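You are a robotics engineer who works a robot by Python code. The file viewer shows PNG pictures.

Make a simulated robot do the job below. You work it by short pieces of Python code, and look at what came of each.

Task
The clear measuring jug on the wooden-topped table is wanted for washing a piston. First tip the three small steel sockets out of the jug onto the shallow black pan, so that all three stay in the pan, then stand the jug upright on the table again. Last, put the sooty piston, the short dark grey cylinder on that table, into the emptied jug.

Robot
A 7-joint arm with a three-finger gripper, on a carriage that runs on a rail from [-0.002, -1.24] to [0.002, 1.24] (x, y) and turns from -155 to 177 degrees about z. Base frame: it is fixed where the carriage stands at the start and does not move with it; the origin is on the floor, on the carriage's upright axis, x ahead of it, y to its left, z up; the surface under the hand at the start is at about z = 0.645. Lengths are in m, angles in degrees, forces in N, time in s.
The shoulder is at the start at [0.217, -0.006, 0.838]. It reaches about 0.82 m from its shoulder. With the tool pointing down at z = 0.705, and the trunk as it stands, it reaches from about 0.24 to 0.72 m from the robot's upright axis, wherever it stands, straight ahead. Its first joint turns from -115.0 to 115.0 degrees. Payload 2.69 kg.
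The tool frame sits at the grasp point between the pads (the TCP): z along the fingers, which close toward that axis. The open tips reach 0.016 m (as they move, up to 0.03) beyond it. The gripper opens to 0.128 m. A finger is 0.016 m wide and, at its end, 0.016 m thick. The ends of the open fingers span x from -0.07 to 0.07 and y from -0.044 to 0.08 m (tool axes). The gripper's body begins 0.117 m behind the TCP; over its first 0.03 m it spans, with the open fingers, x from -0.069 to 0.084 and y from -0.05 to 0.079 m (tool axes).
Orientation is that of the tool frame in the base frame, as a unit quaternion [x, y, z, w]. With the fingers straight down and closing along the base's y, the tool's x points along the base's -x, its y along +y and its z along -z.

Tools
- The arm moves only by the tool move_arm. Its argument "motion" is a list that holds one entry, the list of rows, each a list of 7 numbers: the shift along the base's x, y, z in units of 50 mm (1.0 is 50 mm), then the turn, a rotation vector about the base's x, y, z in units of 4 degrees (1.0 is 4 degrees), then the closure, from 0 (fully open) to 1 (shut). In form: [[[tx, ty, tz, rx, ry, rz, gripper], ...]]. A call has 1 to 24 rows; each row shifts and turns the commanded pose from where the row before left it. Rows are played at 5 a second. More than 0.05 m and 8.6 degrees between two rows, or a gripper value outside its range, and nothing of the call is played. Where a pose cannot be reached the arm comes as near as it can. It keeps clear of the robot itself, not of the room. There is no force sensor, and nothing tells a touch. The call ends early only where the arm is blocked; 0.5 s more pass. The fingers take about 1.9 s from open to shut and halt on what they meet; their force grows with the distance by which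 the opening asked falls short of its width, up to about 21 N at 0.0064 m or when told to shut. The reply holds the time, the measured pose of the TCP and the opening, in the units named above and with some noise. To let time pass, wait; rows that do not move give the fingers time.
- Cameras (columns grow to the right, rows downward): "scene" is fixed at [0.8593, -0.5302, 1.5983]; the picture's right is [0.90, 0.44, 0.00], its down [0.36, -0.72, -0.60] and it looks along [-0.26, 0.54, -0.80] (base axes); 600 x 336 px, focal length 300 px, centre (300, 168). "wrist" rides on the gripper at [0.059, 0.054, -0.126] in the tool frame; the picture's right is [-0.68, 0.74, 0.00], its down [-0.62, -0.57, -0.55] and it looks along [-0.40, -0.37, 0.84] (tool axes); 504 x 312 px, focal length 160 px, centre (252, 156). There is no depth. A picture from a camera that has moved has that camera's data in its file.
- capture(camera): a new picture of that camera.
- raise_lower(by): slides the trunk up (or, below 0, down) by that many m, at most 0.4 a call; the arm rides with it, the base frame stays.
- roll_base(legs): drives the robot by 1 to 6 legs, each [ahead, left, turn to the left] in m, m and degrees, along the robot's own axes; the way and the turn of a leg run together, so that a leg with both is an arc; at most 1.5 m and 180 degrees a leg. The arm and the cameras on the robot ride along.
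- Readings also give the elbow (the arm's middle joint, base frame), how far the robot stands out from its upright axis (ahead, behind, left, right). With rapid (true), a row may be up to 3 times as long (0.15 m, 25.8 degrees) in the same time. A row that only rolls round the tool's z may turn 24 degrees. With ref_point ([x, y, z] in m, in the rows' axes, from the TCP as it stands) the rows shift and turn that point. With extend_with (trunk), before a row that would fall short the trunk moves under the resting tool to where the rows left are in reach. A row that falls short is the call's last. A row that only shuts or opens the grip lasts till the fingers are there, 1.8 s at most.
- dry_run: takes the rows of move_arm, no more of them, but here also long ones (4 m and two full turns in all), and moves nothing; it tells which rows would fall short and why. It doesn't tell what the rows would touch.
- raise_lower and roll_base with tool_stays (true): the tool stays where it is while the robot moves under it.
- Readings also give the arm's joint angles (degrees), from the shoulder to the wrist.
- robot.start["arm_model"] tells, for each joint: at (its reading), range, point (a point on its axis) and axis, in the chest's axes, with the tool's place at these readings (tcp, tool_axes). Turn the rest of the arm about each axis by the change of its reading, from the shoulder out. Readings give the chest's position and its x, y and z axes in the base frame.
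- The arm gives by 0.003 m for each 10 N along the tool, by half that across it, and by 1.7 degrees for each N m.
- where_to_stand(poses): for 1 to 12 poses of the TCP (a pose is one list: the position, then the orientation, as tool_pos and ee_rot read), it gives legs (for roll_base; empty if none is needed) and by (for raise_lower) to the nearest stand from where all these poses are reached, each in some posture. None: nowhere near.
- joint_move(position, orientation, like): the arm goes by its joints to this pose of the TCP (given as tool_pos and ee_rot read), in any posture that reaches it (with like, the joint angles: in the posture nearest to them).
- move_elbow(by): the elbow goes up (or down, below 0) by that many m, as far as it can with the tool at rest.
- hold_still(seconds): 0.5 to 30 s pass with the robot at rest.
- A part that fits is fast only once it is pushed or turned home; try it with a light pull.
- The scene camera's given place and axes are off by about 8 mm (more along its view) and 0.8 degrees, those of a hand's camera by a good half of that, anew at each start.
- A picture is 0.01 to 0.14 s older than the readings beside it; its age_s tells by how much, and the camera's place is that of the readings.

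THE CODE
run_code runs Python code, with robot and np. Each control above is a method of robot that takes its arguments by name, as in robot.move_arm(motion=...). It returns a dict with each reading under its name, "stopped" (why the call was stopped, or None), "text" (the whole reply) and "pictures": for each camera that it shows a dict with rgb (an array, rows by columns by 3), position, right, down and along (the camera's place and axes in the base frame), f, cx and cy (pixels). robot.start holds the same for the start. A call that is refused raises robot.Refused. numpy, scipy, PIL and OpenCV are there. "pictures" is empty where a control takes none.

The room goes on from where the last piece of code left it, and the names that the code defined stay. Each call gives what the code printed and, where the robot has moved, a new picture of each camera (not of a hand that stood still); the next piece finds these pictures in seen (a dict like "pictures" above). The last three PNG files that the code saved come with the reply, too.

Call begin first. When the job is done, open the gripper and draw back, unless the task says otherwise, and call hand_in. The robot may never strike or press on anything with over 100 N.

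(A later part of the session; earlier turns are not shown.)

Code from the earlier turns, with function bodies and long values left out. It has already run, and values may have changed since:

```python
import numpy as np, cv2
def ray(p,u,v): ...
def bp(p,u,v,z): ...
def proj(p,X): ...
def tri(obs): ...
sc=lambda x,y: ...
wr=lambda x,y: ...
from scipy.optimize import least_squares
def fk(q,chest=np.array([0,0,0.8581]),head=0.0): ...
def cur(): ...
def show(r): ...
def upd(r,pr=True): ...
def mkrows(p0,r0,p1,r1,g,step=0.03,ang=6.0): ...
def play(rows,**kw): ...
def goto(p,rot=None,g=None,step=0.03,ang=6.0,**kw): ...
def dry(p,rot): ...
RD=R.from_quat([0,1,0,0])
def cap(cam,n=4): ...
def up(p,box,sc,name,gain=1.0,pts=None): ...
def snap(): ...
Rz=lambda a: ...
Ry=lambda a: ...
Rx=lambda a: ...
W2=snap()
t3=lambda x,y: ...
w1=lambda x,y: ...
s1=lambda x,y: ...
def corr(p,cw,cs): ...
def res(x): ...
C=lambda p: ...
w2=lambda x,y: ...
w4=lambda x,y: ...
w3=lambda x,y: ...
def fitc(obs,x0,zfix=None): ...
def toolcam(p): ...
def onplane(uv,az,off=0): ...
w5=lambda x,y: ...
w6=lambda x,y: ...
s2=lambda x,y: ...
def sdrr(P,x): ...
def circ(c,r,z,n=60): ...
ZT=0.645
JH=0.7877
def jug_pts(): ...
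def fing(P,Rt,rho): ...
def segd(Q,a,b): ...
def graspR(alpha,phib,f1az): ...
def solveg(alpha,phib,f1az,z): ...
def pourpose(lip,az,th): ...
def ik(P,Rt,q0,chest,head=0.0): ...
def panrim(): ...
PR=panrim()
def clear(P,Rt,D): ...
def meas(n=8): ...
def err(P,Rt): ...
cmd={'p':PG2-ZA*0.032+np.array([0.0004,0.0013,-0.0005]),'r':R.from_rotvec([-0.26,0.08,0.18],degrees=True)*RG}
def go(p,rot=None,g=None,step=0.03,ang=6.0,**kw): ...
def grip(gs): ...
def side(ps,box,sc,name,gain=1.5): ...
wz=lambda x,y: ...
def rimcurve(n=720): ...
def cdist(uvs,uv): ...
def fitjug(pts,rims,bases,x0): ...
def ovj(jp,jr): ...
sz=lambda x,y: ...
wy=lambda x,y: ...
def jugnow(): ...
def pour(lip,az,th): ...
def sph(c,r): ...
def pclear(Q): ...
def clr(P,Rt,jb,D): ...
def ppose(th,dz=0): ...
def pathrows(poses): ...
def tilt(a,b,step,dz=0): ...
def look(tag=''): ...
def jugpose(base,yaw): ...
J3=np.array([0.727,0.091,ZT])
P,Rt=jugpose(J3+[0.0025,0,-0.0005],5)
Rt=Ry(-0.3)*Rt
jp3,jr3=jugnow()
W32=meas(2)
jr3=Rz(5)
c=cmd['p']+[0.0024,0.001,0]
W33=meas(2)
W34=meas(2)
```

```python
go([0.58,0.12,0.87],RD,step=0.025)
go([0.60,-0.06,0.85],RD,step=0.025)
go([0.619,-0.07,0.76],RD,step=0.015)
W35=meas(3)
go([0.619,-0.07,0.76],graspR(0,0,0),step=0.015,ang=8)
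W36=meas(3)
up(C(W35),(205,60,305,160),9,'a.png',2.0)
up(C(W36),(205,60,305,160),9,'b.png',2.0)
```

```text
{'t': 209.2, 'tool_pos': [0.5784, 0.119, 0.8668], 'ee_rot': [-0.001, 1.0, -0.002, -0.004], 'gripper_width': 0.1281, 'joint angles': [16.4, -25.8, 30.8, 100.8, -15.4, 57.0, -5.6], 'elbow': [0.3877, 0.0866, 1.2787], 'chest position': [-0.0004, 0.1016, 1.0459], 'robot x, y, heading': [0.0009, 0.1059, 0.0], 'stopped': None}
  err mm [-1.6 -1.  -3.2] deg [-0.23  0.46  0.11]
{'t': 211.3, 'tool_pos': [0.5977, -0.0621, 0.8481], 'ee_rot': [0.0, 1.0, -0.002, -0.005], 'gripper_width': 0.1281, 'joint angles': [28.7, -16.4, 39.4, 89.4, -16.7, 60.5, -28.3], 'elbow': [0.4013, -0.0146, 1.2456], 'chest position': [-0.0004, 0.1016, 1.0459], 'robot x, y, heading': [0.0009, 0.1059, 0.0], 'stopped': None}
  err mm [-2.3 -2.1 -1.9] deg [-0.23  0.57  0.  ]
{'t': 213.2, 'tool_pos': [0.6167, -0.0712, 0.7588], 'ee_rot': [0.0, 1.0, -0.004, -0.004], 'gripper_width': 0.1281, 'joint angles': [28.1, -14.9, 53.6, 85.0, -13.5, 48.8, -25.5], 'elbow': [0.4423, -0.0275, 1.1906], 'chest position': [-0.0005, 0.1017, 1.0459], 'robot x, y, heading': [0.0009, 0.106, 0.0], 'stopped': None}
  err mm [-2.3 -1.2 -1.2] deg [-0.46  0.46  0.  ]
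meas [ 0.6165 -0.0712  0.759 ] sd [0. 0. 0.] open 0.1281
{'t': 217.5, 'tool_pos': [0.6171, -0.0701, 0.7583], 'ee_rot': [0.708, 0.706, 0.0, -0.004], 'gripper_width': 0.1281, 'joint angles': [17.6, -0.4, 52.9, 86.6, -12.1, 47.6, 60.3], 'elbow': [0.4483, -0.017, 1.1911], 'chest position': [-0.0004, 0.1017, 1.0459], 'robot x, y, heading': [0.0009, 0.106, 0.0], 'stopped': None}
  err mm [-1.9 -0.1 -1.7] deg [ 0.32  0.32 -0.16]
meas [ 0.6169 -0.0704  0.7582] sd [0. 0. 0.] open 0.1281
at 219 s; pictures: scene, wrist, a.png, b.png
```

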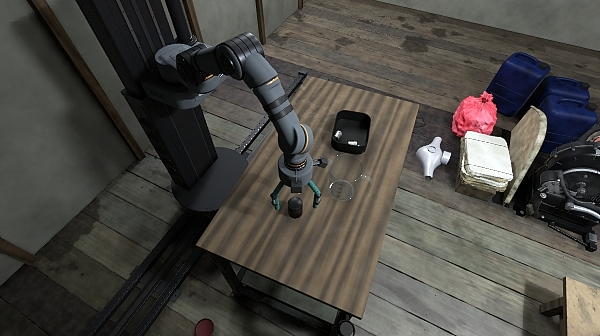

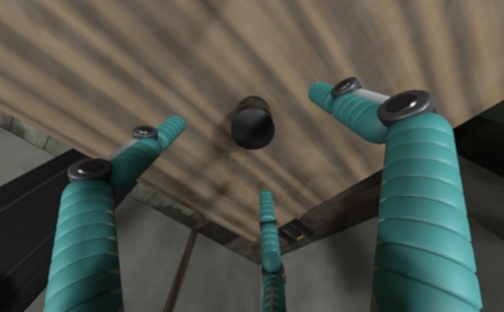

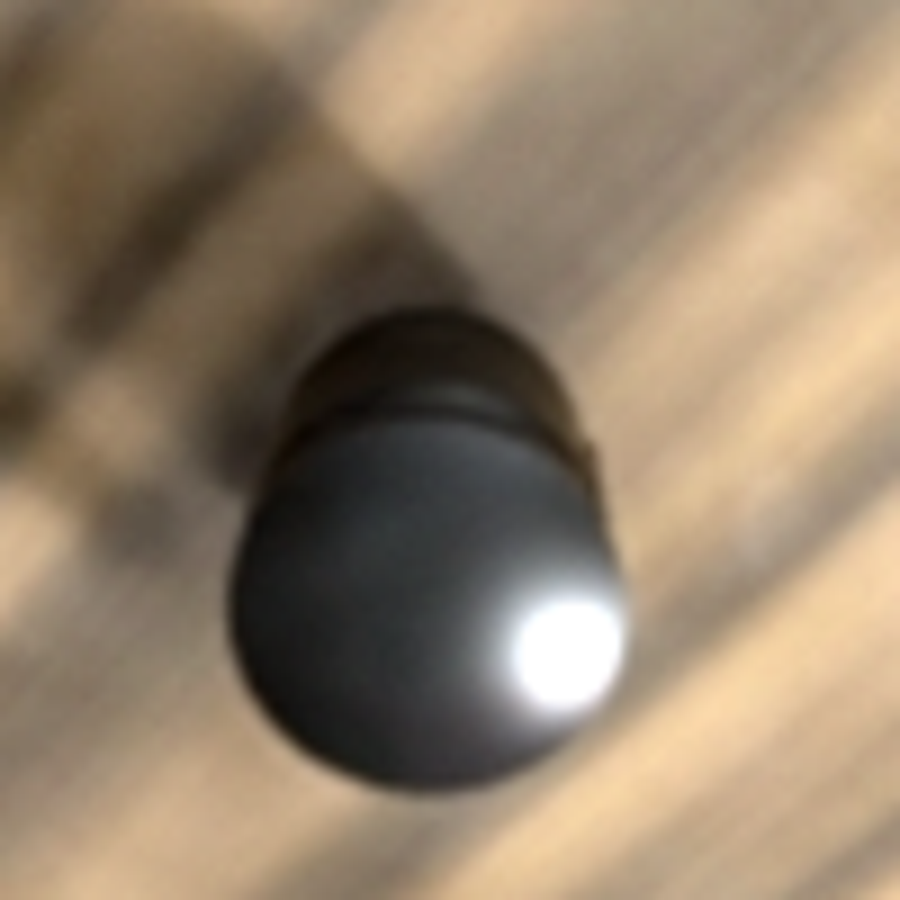

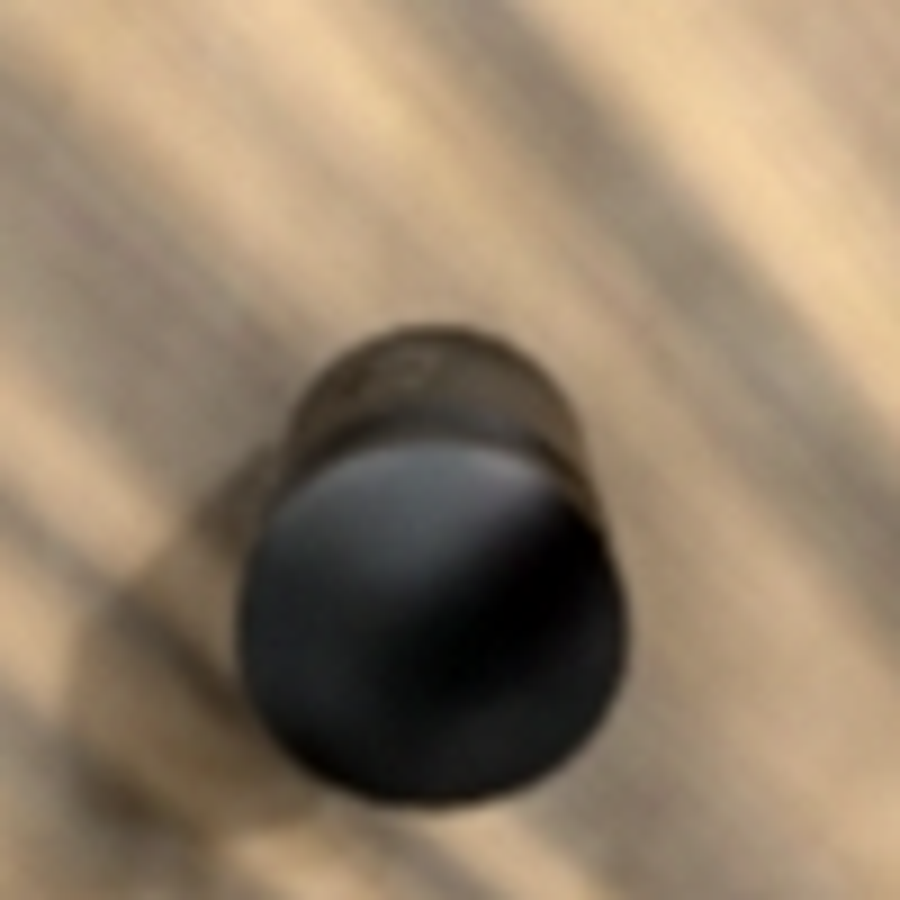

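```python
wp=lambda x,y:(205+x/9,60+y/9); wq=lambda x,y:(35+x/9,40+y/9)
top=[(W35,wp(*a)) for a in [(228,610),(430,797),(627,620),(425,412),(290,745),(570,745),(290,470)]]+[(W36,wp(*a)) for a in [(237,630),(430,810),(630,630),(430,437),(295,760),(575,755),(300,485)]]+[(W2,wq(*a)) for a in [(125,320),(200,470),(350,560),(480,588),(590,510),(420,305),(250,243)]]
PTOP=fitc(top,[0.619,-0.07,0.025,0.7])
bot=[(W35,wp(*a)) for a in [(430,305),(320,355),(540,360)]]+[(W36,wp(*a)) for a in [(435,323),(320,375),(545,372)]]+[(W2,wq(*a)) for a in [(500,130),(650,200),(755,350)]]
PB=fitc(bot,[0.619,-0.07,0.025],0.645)
go([0.619,-0.07,0.80],graspR(0,0,0),step=0.015)
grip([0.6]);robot.hold_still(seconds=0.5)
W37=meas(2);S20=cap('scene')
up(W37,(0,0,504,312),3,'a.png')
up(C(S20),(265,135,335,225),11,'b.png',1.3)
```

```text
[ 0.6167 -0.072   0.0261  0.7045] [ 0.9  1.3 -0.7  0.4  1.5  0.7  0.3  0.9  0.6 -1.6  0.   1.5 -0.5  0.8
 -2.  -1.2 -1.3 -0.2  1.  -1.4 -1.1]
[ 0.6168 -0.0719  0.0266] [ 0.3  0.2 -1.8 -0.3  0.2 -1.6  0.   0.9  2.1]
{'t': 220.0, 'tool_pos': [0.6167, -0.0707, 0.797], 'ee_rot': [0.708, 0.707, 0.0, -0.003], 'gripper_width': 0.1281, 'joint angles': [21.0, -4.9, 47.9, 86.0, -14.1, 54.3, 59.4], 'elbow': [0.435, -0.0203, 1.2117], 'chest position': [0.0003, 0.1039, 1.0469], 'robot x, y, heading': [0.0009, 0.1059, 0.0], 'stopped': None}
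  err mm [-2.3 -0.7 -3. ] deg [ 0.24  0.24 -0.08]
{'t': 221.5, 'tool_pos': [0.6185, -0.0697, 0.7973], 'ee_rot': [0.707, 0.707, -0.001, -0.005], 'gripper_width': 0.0507, 'joint angles': [20.9, -4.9, 48.0, 85.7, -14.2, 54.5, 59.4], 'elbow': [0.4326, -0.0198, 1.213], 'chest position': [0.0003, 0.1039, 1.0469], 'robot x, y, heading': [0.0009, 0.1059, 0.0], 'stopped': None}
meas [ 0.6185 -0.0697  0.7973] sd [0. 0. 0.] open 0.0507
at 223 s; pictures: scene, wrist, a.png, b.png
```

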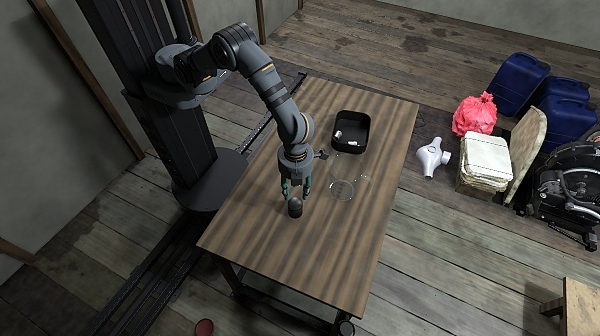

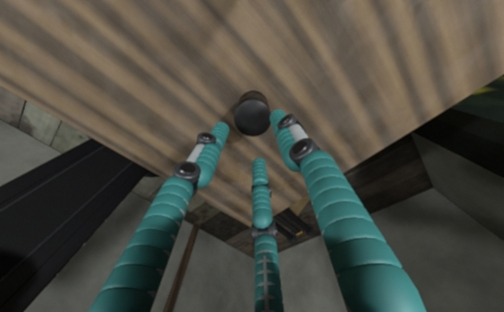

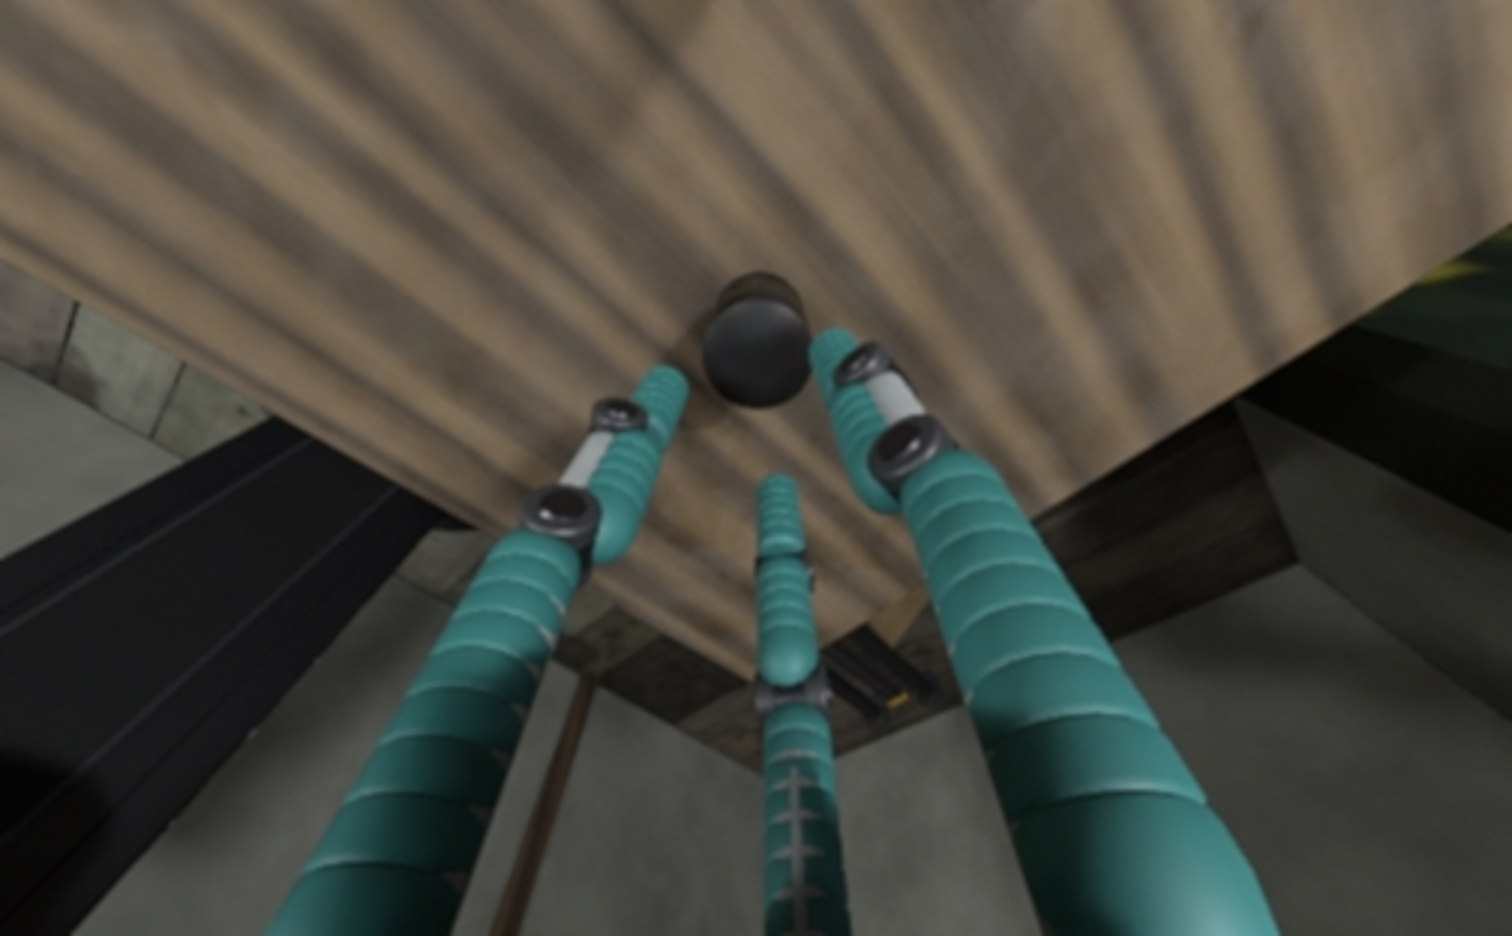

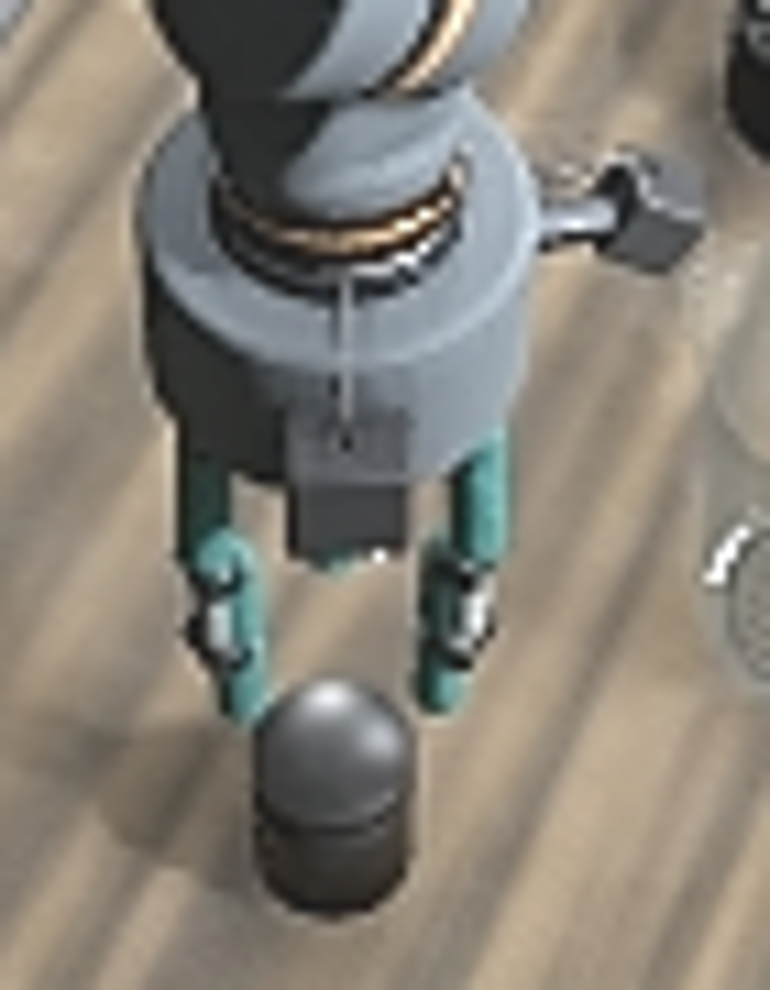

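```python
print('F2 tipend',onplane(t3(668,366),-30),'tipc',onplane(t3(664,390),-30),'cap1',onplane(t3(618,410),-30,0.009),'cap1 outer',onplane(t3(592,412),-30,0.008),'cap2',onplane(t3(562,505),-30,0.011),'cap2 outer',onplane(t3(523,510),-30,0.009))
print('F1 tipend',onplane(t3(826,330),90),'tipc',onplane(t3(833,352),90),'cap1',onplane(t3(860,362),90,0.009),'cap1 outer',onplane(t3(882,346),90,0.008),'cap2',onplane(t3(902,445),90,0.011),'cap2 outer',onplane(t3(936,420),90,0.009))
for z in (0.06,0.07,0.08,0.11,0.12): print(z,0.0482-0.002+0.0768*z)
```

```text
F2 tipend [0.0365 0.054 ] tipc [0.0346 0.0325] cap1 [ 0.0425 -0.0057] cap1 outer [ 0.0485 -0.0085] cap2 [ 0.0425 -0.05  ] cap2 outer [ 0.0489 -0.0515]
F1 tipend [0.0343 0.0578] tipc [0.0336 0.0346] cap1 [ 0.0418 -0.0077] cap1 outer [ 0.0481 -0.0062] cap2 [ 0.0421 -0.0516] cap2 outer [ 0.0487 -0.0482]
0.06 0.050808
0.07 0.051576
0.08 0.052343999999999995
0.11 0.054647999999999995
0.12 0.05541599999999999
at 223 s; pictures: none, as the robot has not moved
```

```python
grip([0.42])
RP=Ry(-0.4)*graspR(0,0,0)
PC=np.array([0.6168,-0.072])
B3=np.array([0.0016,0.0004,0.0018])
go(np.r_[PC,0.75]+B3,RP,step=0.01)
go(np.r_[PC,0.7165]+B3,RP,step=0.005)
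W38=meas(2);S21=cap('scene')
print(cur()[0])
ov=[circ(PC,0.026,0.7045),circ(PC,0.026,0.645)]
up(C(W38),(170,60,350,240),5,'a.png',1.5,ov)
up(C(S21),(265,145,335,235),11,'b.png',1.3)
```

```text
{'t': 223.8, 'tool_pos': [0.6185, -0.0697, 0.7973], 'ee_rot': [0.707, 0.707, -0.001, -0.005], 'gripper_width': 0.0738, 'joint angles': [20.9, -4.9, 48.0, 85.7, -14.2, 54.5, 59.4], 'elbow': [0.4326, -0.0198, 1.213], 'chest position': [0.0003, 0.1039, 1.0469], 'robot x, y, heading': [0.0009, 0.1059, 0.0], 'stopped': None}
{'t': 225.3, 'tool_pos': [0.618, -0.072, 0.7493], 'ee_rot': [0.708, 0.706, 0.002, -0.003], 'gripper_width': 0.0738, 'joint angles': [20.8, -4.3, 54.1, 86.2, -11.3, 46.3, 60.8], 'elbow': [0.4509, -0.0248, 1.1857], 'chest position': [0.0002, 0.1039, 1.0469], 'robot x, y, heading': [0.0009, 0.1059, 0.0], 'stopped': None}
  err mm [-0.4 -0.4 -2.5] deg [ 0.41  0.48 -0.16]
{'t': 226.9, 'tool_pos': [0.6168, -0.0712, 0.7167], 'ee_rot': [0.708, 0.706, 0.002, -0.003], 'gripper_width': 0.0738, 'joint angles': [20.5, -4.0, 58.8, 85.8, -9.9, 41.5, 62.0], 'elbow': [0.457, -0.0242, 1.1661], 'chest position': [0.0004, 0.1039, 1.0469], 'robot x, y, heading': [0.0009, 0.1059, 0.0], 'stopped': None}
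  err mm [-1.6  0.4 -1.6] deg [ 0.41  0.48 -0.16]
meas [ 0.6167 -0.071   0.7172] sd [0. 0. 0.] open 0.0738
[ 0.6167 -0.071   0.7172]
at 228 s; pictures: scene, wrist, a.png, b.png
```

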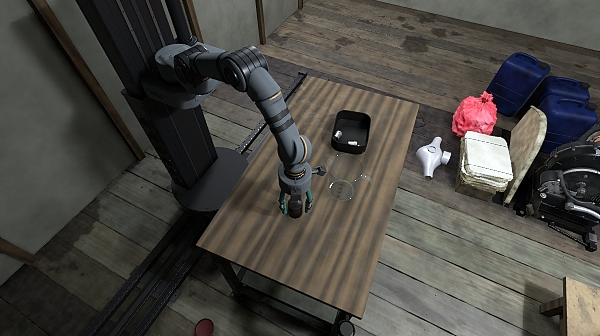

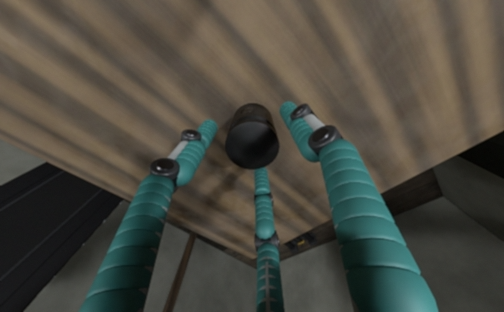

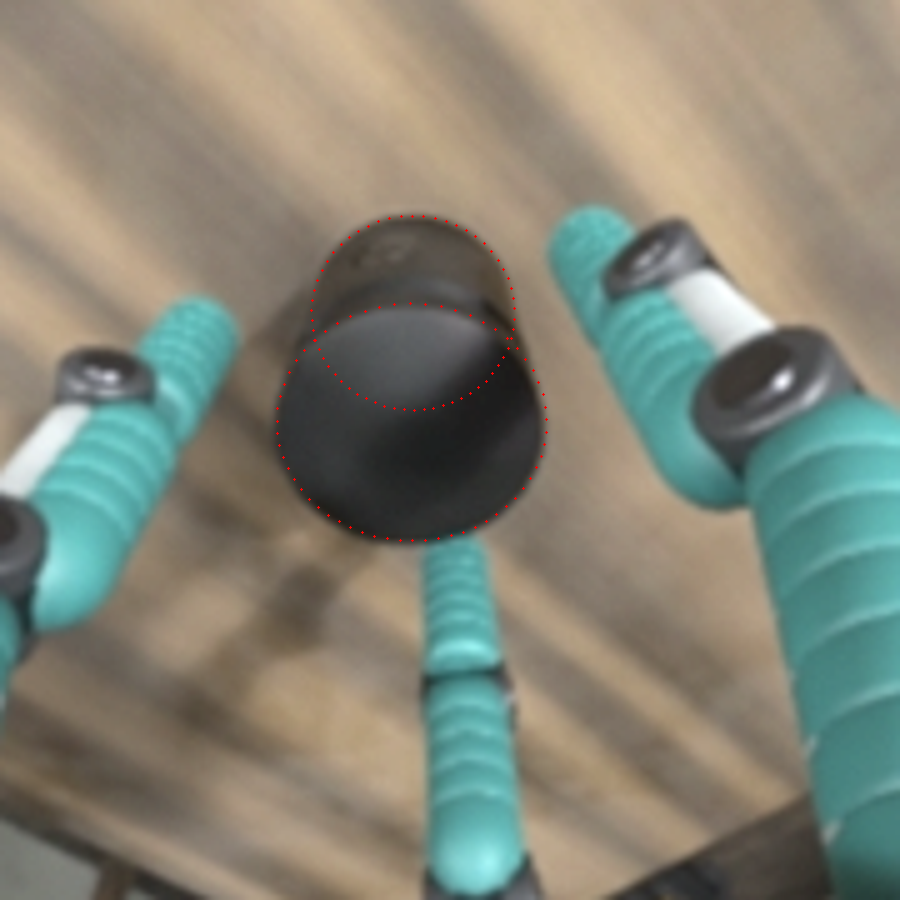

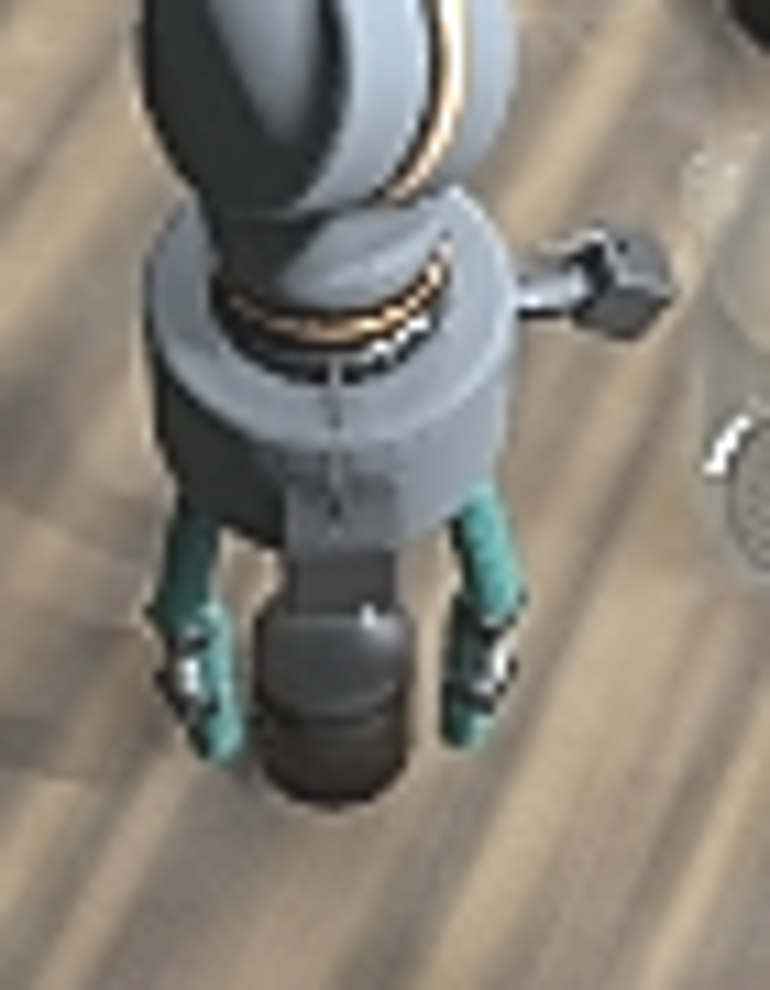

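```python
go(cmd['p']+[0,-0.0005,-0.001])
grip([0.5,0.56,0.6,0.64,0.7,0.7])
W39=meas(2);PGP,PGR=cur()
go(cmd['p']+[0,0,0.02],step=0.005)
W40=meas(2)
side([W38,W39,W40],(190,70,330,210),4,'a.png')
S22=cap('scene');up(C(S22),(265,145,335,235),11,'b.png',1.3)
```

```text
{'t': 228.4, 'tool_pos': [0.6166, -0.0716, 0.7156], 'ee_rot': [0.708, 0.706, 0.002, -0.003], 'gripper_width': 0.0738, 'joint angles': [20.6, -3.9, 59.0, 85.5, -9.9, 41.5, 61.9], 'elbow': [0.4609, -0.0264, 1.1624], 'chest position': [0.0004, 0.1039, 1.0469], 'robot x, y, heading': [0.0009, 0.1059, 0.0], 'stopped': None}
  err mm [-1.8  0.5 -1.7] deg [ 0.41  0.48 -0.16]
{'t': 230.7, 'tool_pos': [0.6165, -0.0721, 0.7157], 'ee_rot': [0.707, 0.707, 0.003, -0.001], 'gripper_width': 0.0515, 'joint angles': [20.5, -3.9, 58.8, 85.9, -10.1, 41.0, 62.4], 'elbow': [0.4591, -0.0257, 1.1651], 'chest position': [0.0003, 0.1039, 1.0469], 'robot x, y, heading': [0.0009, 0.1059, 0.0], 'stopped': None}
meas [ 0.6165 -0.0721  0.7157] sd [0. 0. 0.] open 0.0515
{'t': 233.0, 'tool_pos': [0.6158, -0.0724, 0.7347], 'ee_rot': [0.707, 0.707, 0.003, -0.001], 'gripper_width': 0.0515, 'joint angles': [20.4, -3.9, 55.9, 86.7, -10.8, 43.5, 61.8], 'elbow': [0.4534, -0.0246, 1.1793], 'chest position': [0.0003, 0.1039, 1.0469], 'robot x, y, heading': [0.0009, 0.1059, 0.0], 'stopped': None}
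  err mm [-2.6 -0.3 -2.6] deg [0.32 0.24 0.  ]
meas [ 0.6159 -0.0724  0.735 ] sd [0. 0. 0.] open 0.0515
at 234 s; pictures: scene, wrist, a.png, b.png
```

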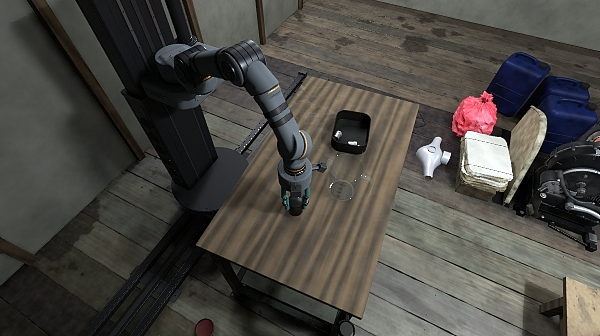

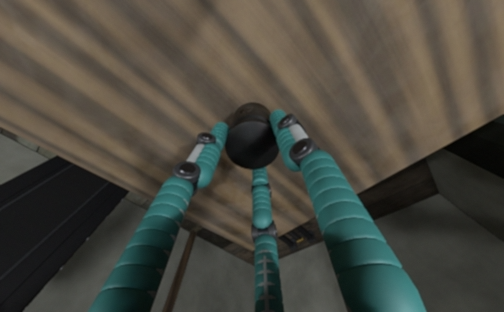

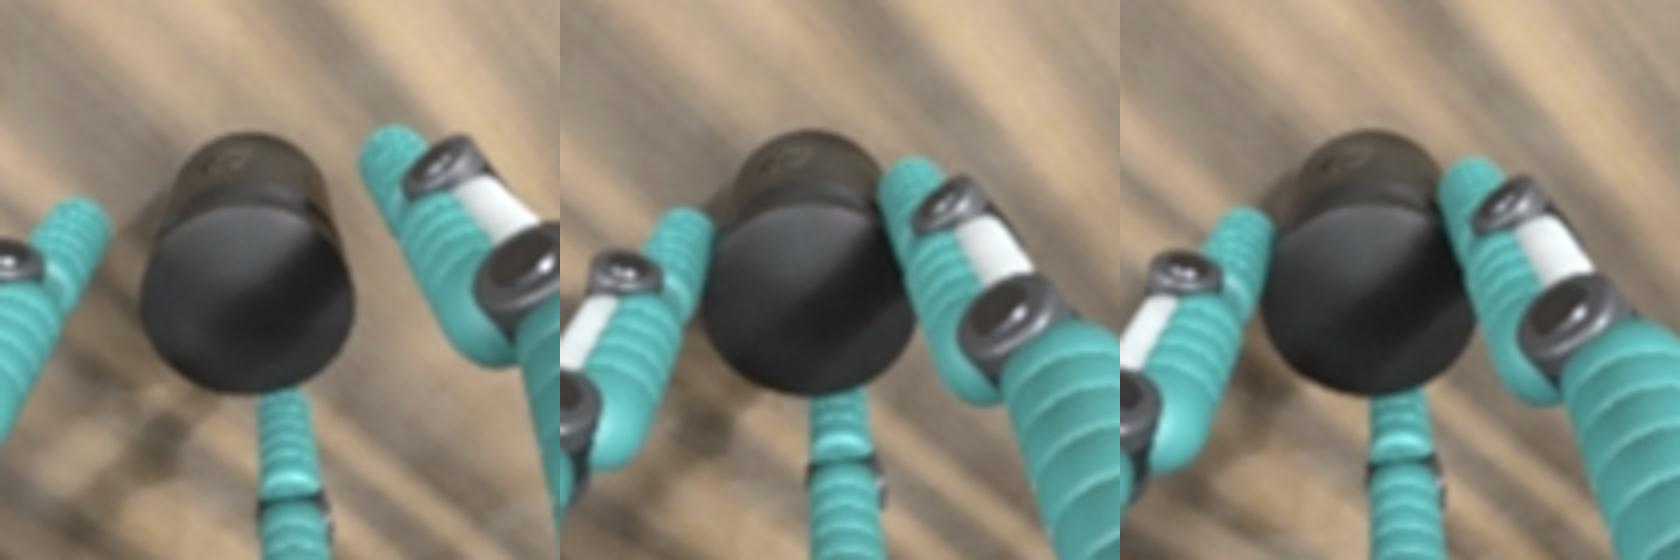

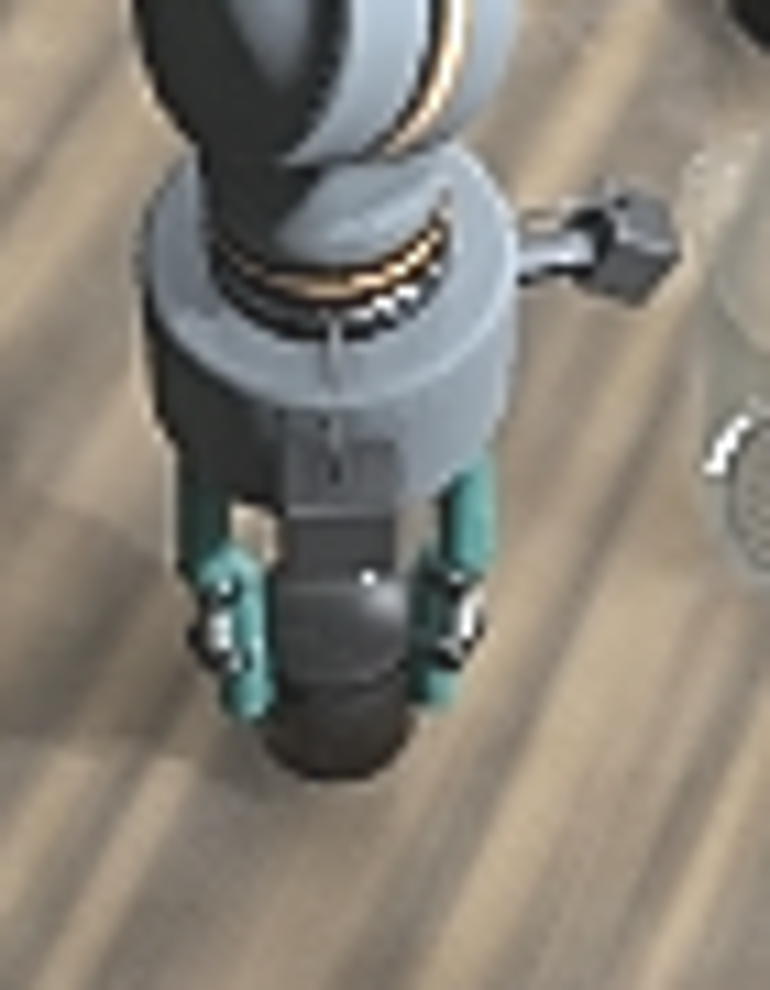

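```python
Q=np.array([bp(C(W33),*wy(*a),JH)[:2] for a in [(452,277),(350,322),(283,393),(657,737),(557,772),(450,765),(745,660),(793,540),(745,385),(670,308)]])
so=least_squares(lambda x:np.linalg.norm(Q-x[:2],axis=1)-x[2],[0.73,0.09,0.059]);print(so.x)
JC3=so.x[:2]+[0.0004,0.0003]
go([0.618,-0.07,0.885],step=0.012)
r=upd(robot.raise_lower(by=0.055,tool_stays=True))
B4=np.array([0.0018,0.0003,0.002])
print(dry(np.r_[JC3,0.88],RP))
go(np.r_[JC3,0.882]+B4,RP,step=0.012)
W41=meas(2);S23=cap('scene');print(cur()[0][:2]-JC3)
J3=np.r_[JC3,ZT]
up(C(W41),(170,50,350,230),5,'a.png',2.0,ovj(J3,jr3)[:2])
up(C(S23),(305,100,395,215),8,'b.png',1.5,ovj(J3,jr3)[:2])
```

```text
[0.7283 0.0922 0.0585]
{'t': 237.1, 'tool_pos': [0.6173, -0.0693, 0.8826], 'ee_rot': [0.707, 0.707, 0.002, -0.002], 'gripper_width': 0.0515, 'joint angles': [20.2, -3.8, 38.6, 81.3, -19.2, 70.6, 53.9], 'elbow': [0.4045, -0.0097, 1.2484], 'chest position': [0.0006, 0.1039, 1.0469], 'robot x, y, heading': [0.0009, 0.1059, 0.0], 'stopped': None}
  err mm [-0.7  0.7 -2.4] deg [0.32 0.4  0.  ]
{'t': 238.7, 'tool_pos': [0.6178, -0.0689, 0.8824], 'ee_rot': [0.707, 0.707, 0.003, -0.001], 'gripper_width': 0.0515, 'joint angles': [21.7, -6.0, 44.1, 85.6, -15.4, 58.7, 58.2], 'elbow': [0.4212, -0.0176, 1.2861], 'chest position': [-0.0001, 0.1027, 1.1027], 'robot x, y, heading': [0.0009, 0.1059, 0.0], 'stopped': None}
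every row is in reach
{'t': 242.7, 'tool_pos': [0.7292, 0.0939, 0.8818], 'ee_rot': [0.707, 0.707, 0.002, -0.001], 'gripper_width': 0.0515, 'joint angles': [4.5, -4.6, 66.8, 37.4, -26.5, 90.3, 63.3], 'elbow': [0.495, 0.0934, 1.1819], 'chest position': [-0.0003, 0.1026, 1.1028], 'robot x, y, heading': [0.0009, 0.106, 0.0], 'stopped': None}
  err mm [-1.3  1.1 -2.2] deg [0.24 0.32 0.  ]
meas [0.7296 0.094  0.8821] sd [0.     0.0001 0.    ] open 0.0515
[0.0009 0.0015]
at 244 s; pictures: scene, wrist, a.png, b.png
```

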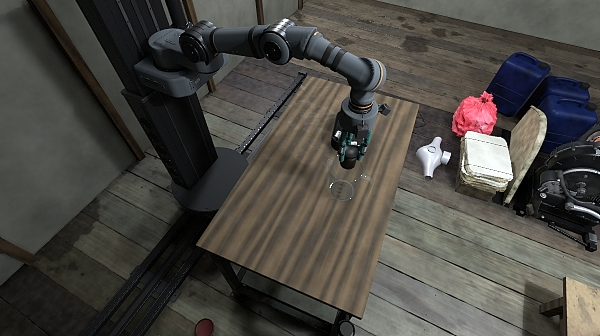

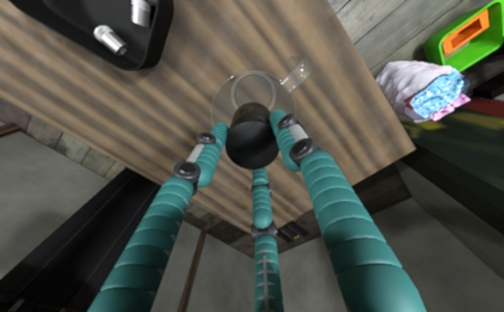

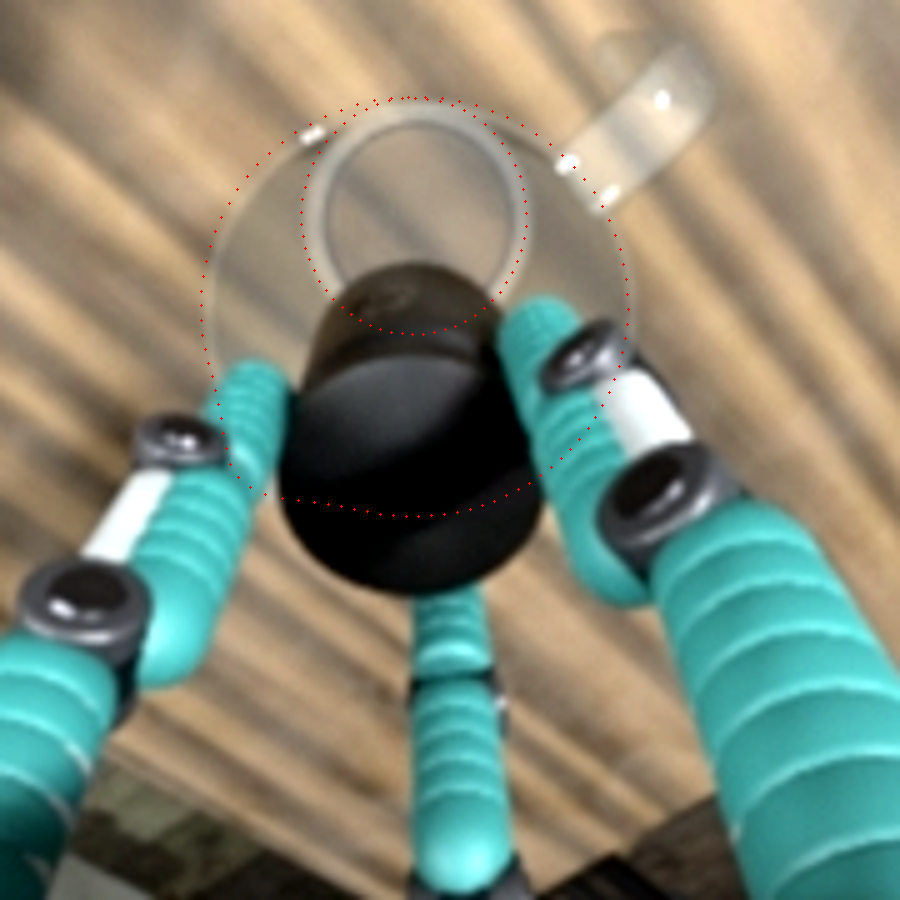

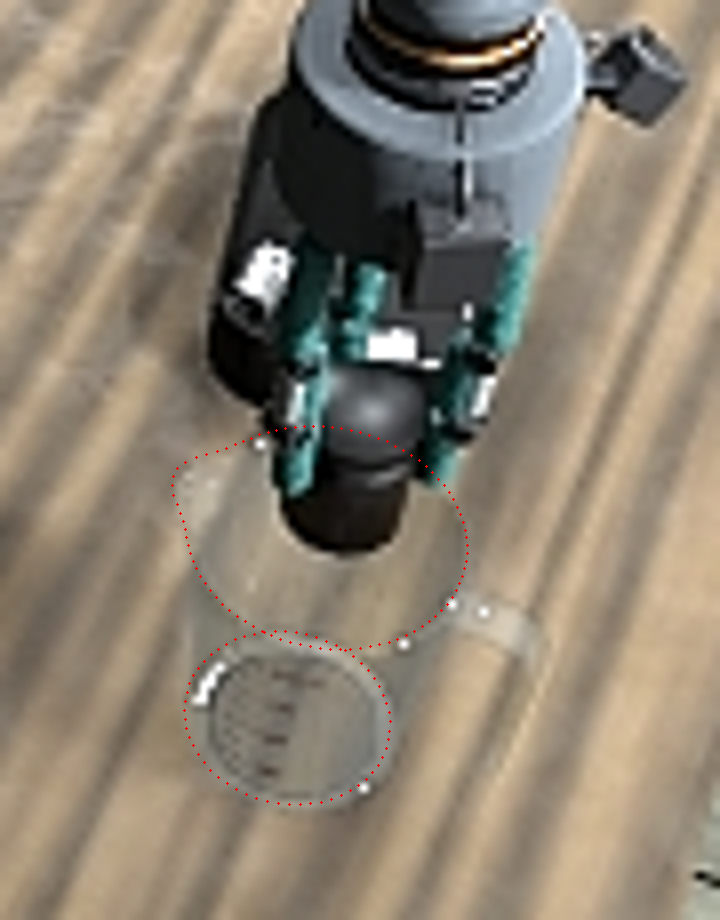

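```python
go(cmd['p']+[0,-0.0028,-0.035],step=0.006)
go(cmd['p']+[0,0,-0.055],step=0.006)
W42=meas(3)
P_,R_=cur()
JC3=np.array([0.7293,0.0908]);J3=np.r_[JC3,ZT];print(P_[:2]-JC3)
pis=[P_+R_.apply(circ([0,0],0.026,0.0112)),P_+R_.apply(circ([0,0],0.026,0.0707))]
up(C(W42),(160,50,350,220),6,'a.png',2.0,ovj(J3,jr3)[:2]+pis)
```

```text
{'t': 245.2, 'tool_pos': [0.7305, 0.0916, 0.8461], 'ee_rot': [0.707, 0.707, 0.002, -0.002], 'gripper_width': 0.0515, 'joint angles': [4.8, -4.8, 69.6, 39.8, -23.9, 83.7, 65.7], 'elbow': [0.4967, 0.0886, 1.1694], 'chest position': [0.0, 0.1028, 1.1027], 'robot x, y, heading': [0.0009, 0.1059, 0.0], 'stopped': None}
  err mm [ 0.   1.6 -2.9] deg [0.32 0.4  0.  ]
{'t': 247.6, 'tool_pos': [0.7294, 0.0911, 0.7914], 'ee_rot': [0.707, 0.707, 0.003, -0.001], 'gripper_width': 0.0515, 'joint angles': [4.7, -4.6, 75.5, 40.5, -20.8, 75.4, 68.6], 'elbow': [0.5023, 0.09, 1.1417], 'chest position': [-0.0002, 0.1027, 1.1027], 'robot x, y, heading': [0.0009, 0.1059, 0.0], 'stopped': None}
  err mm [-1.1  1.1 -2.6] deg [0.32 0.24 0.  ]
meas [0.7294 0.091  0.7917] sd [0. 0. 0.] open 0.0515
[0.0001 0.0002]
at 249 s; pictures: scene, wrist, a.png
```

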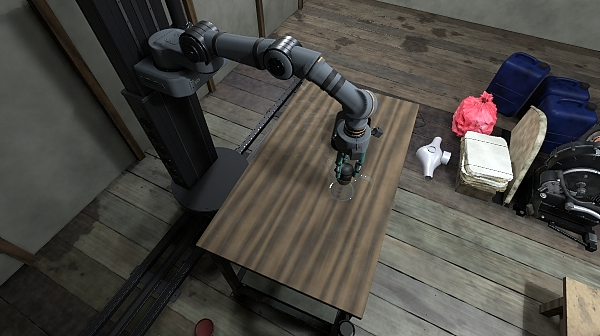

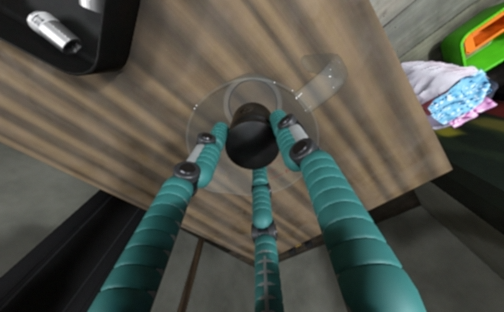

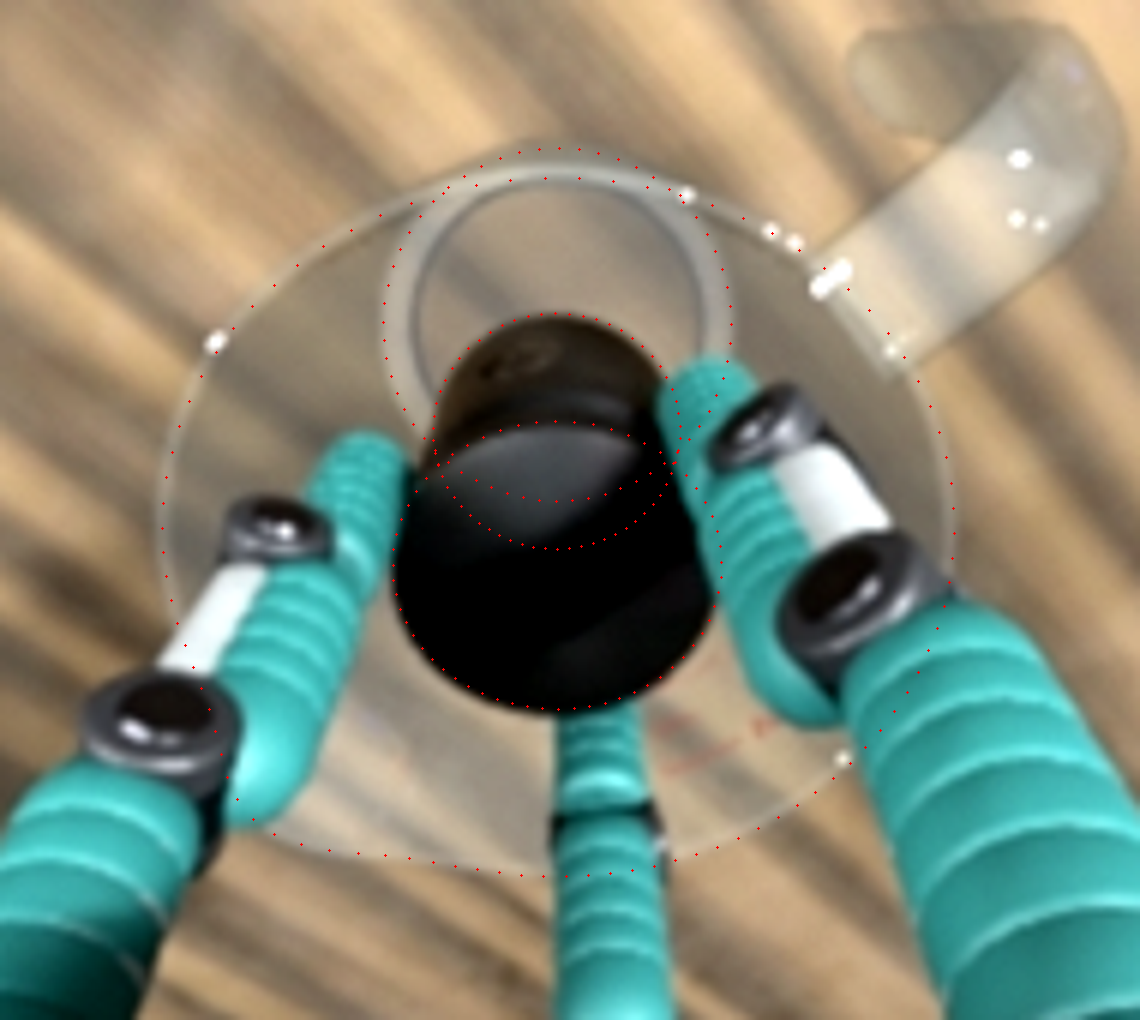

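```python
def chk(name):
    W=meas(2);P_,R_=cur();print('off centre',((P_[:2]-JC3)*1000).round(1),'piston base z',round(P_[2]-0.0707,4))
    pis=[P_+R_.apply(circ([0,0],0.026,0.0112)),P_+R_.apply(circ([0,0],0.026,0.0707))]
    up(C(W),(130,50,390,260),4,name,2.0,ovj(J3,jr3)[:2]+pis);return W
go(cmd['p']+[0,0,-0.042],step=0.005)
W43=chk('a.png')
go(cmd['p']+[0,0,-0.023],step=0.003)
W44=chk('b.png')
```

```text
{'t': 251.3, 'tool_pos': [0.729, 0.0916, 0.7474], 'ee_rot': [0.707, 0.707, 0.002, -0.001], 'gripper_width': 0.0515, 'joint angles': [4.0, -3.7, 82.2, 35.9, -20.0, 72.9, 69.2], 'elbow': [0.5051, 0.093, 1.1077], 'chest position': [0.0001, 0.1028, 1.1027], 'robot x, y, heading': [0.0009, 0.1059, 0.0], 'stopped': None}
  err mm [-1.5  1.6 -4.6] deg [0.24 0.32 0.  ]
meas [0.7285 0.0902 0.7504] sd [0.     0.0001 0.    ] open 0.0515
off centre [-0.8 -0.6] piston base z 0.6797
{'t': 254.2, 'tool_pos': [0.7298, 0.091, 0.7254], 'ee_rot': [0.707, 0.707, 0.003, -0.001], 'gripper_width': 0.0515, 'joint angles': [3.1, -2.7, 87.4, 29.8, -20.3, 73.9, 68.7], 'elbow': [0.507, 0.0889, 1.0806], 'chest position': [-0.0001, 0.1028, 1.1027], 'robot x, y, heading': [0.0009, 0.1059, 0.0], 'stopped': None}
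  err mm [-0.7  1.  -3.6] deg [0.32 0.24 0.  ]
meas [0.7298 0.0909 0.7257] sd [0. 0. 0.] open 0.0515
off centre [0.5 0.1] piston base z 0.655
at 255 s; pictures: scene, wrist, a.png, b.png
```

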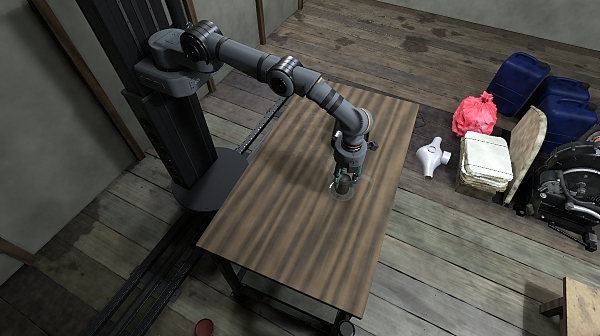

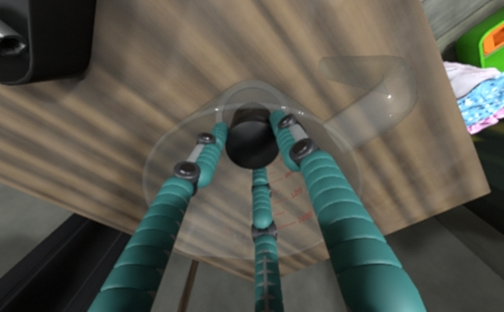

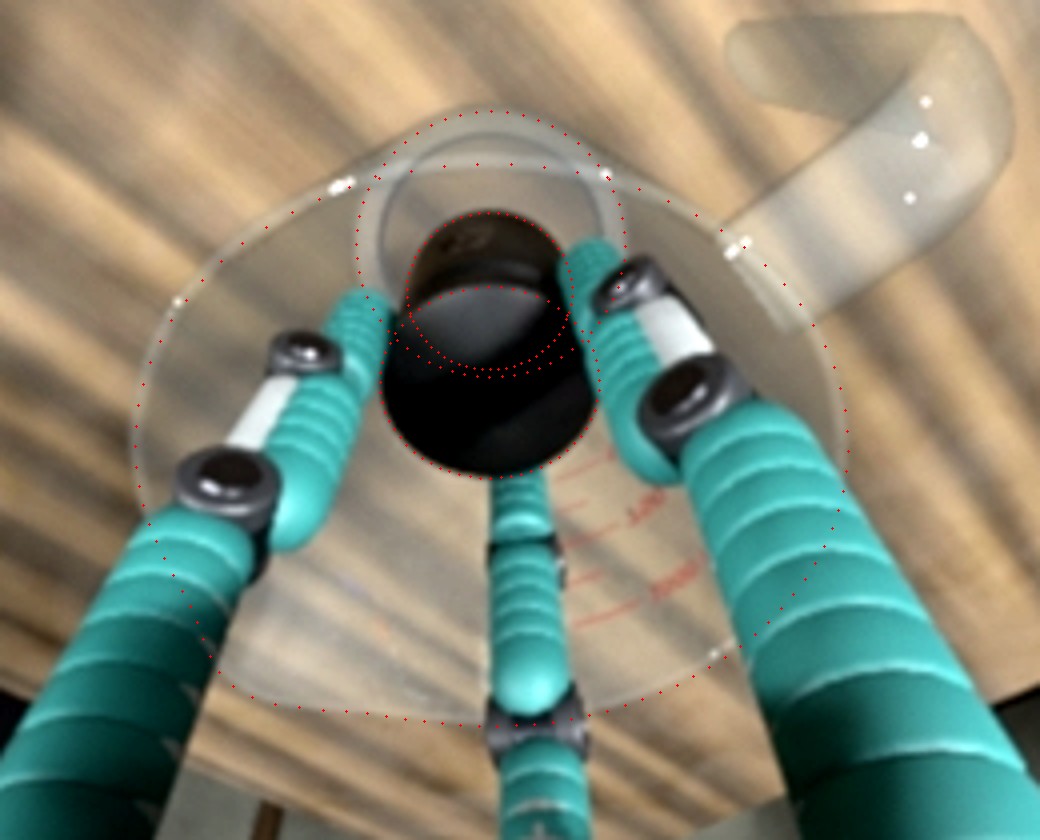

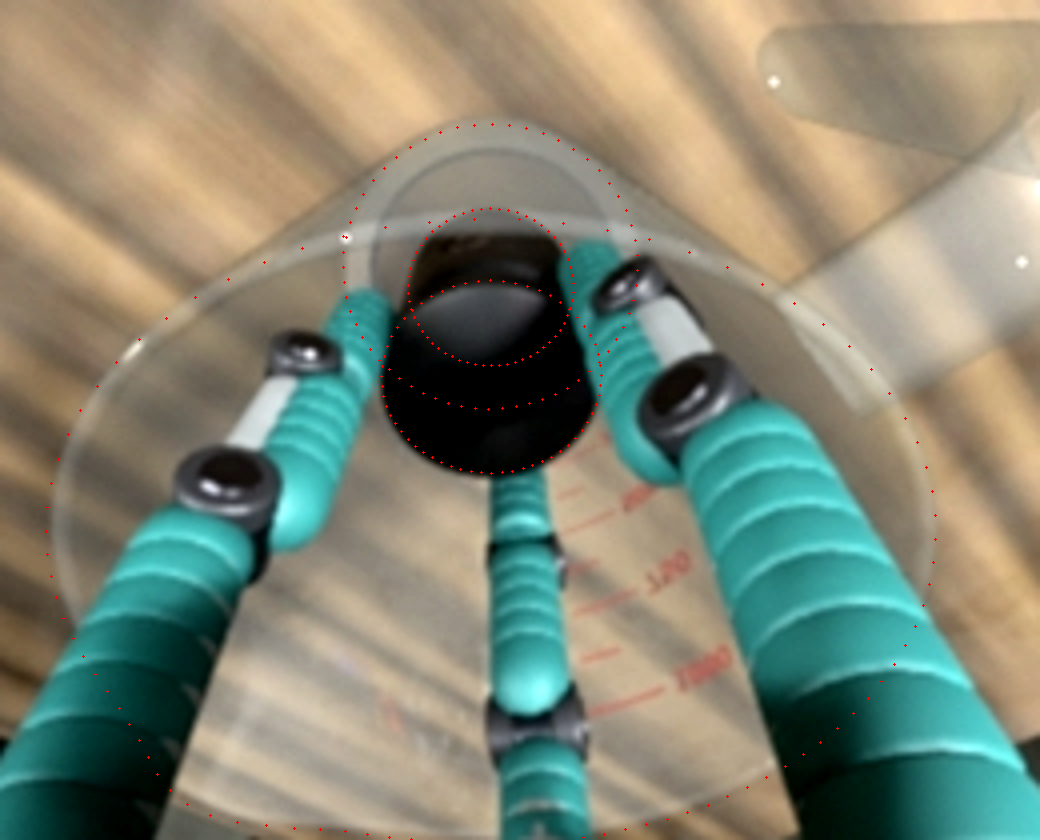

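```python
zs=[]
for i in range(6):
    go(cmd['p']+[0,0,-0.002]);r=upd(robot.hold_still(seconds=0.5),False)
    z=cur()[0][2];zs.append(z);e=z-cmd['p'][2]
    print('   z',z,'base',round(z-0.0707,4),'e',round(e*1000,1))
    if e>-0.0003: break
W45=chk('a.png')
```

```text
{'t': 255.7, 'tool_pos': [0.7295, 0.0919, 0.7239], 'ee_rot': [0.707, 0.707, 0.003, -0.001], 'gripper_width': 0.0515, 'joint angles': [3.1, -2.6, 88.0, 29.0, -20.4, 74.2, 68.6], 'elbow': [0.505, 0.0914, 1.0757], 'chest position': [-0.0002, 0.1027, 1.1027], 'robot x, y, heading': [0.0009, 0.1059, 0.0], 'stopped': None}
  err mm [-1.   1.9 -3.1] deg [0.32 0.24 0.  ]
   z 0.724 base 0.6533 e -3.0
{'t': 256.7, 'tool_pos': [0.7283, 0.0913, 0.7224], 'ee_rot': [0.707, 0.707, 0.002, -0.001], 'gripper_width': 0.0515, 'joint angles': [3.2, -2.7, 87.7, 30.0, -20.1, 73.2, 68.9], 'elbow': [0.5045, 0.0909, 1.0799], 'chest position': [-0.0001, 0.1027, 1.1027], 'robot x, y, heading': [0.0009, 0.106, 0.0], 'stopped': None}
  err mm [-2.2  1.3 -2.6] deg [0.24 0.32 0.  ]
   z 0.7228 base 0.6521 e -2.2
{'t': 257.7, 'tool_pos': [0.7315, 0.0906, 0.7191], 'ee_rot': [0.707, 0.707, 0.002, -0.002], 'gripper_width': 0.0515, 'joint angles': [2.8, -2.1, 89.6, 26.3, -20.9, 75.5, 67.9], 'elbow': [0.5053, 0.0927, 1.0682], 'chest position': [0.0, 0.1028, 1.1028], 'robot x, y, heading': [0.0009, 0.106, 0.0], 'stopped': None}
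  err mm [ 1.   0.6 -3.9] deg [0.32 0.4  0.  ]
   z 0.7191 base 0.6484 e -3.9
{'t': 258.7, 'tool_pos': [0.7315, 0.0907, 0.7191], 'ee_rot': [0.707, 0.707, 0.003, -0.001], 'gripper_width': 0.0515, 'joint angles': [2.7, -2.0, 89.9, 25.7, -21.0, 75.8, 67.8], 'elbow': [0.5065, 0.0945, 1.0675], 'chest position': [-0.0006, 0.1028, 1.1028], 'robot x, y, heading': [0.0009, 0.1059, 0.0], 'stopped': None}
  err mm [ 1.   0.7 -1.9] deg [0.32 0.24 0.  ]
   z 0.7191 base 0.6484 e -1.9
{'t': 259.6, 'tool_pos': [0.7315, 0.0907, 0.719], 'ee_rot': [0.707, 0.707, 0.003, -0.001], 'gripper_width': 0.0515, 'joint angles': [2.6, -1.8, 90.4, 24.8, -21.2, 76.4, 67.6], 'elbow': [0.5053, 0.091, 1.0635], 'chest position': [-0.0006, 0.1032, 1.1028], 'robot x, y, heading': [0.0009, 0.1059, 0.0], 'stopped': None}
  err mm [1.  0.7 0. ] deg [0.32 0.24 0.  ]
   z 0.719 base 0.6483 e 0.0
meas [0.7315 0.0907 0.719 ] sd [0. 0. 0.] open 0.0515
off centre [ 2.2 -0.1] piston base z 0.6483
at 261 s; pictures: scene, wrist, a.png
```

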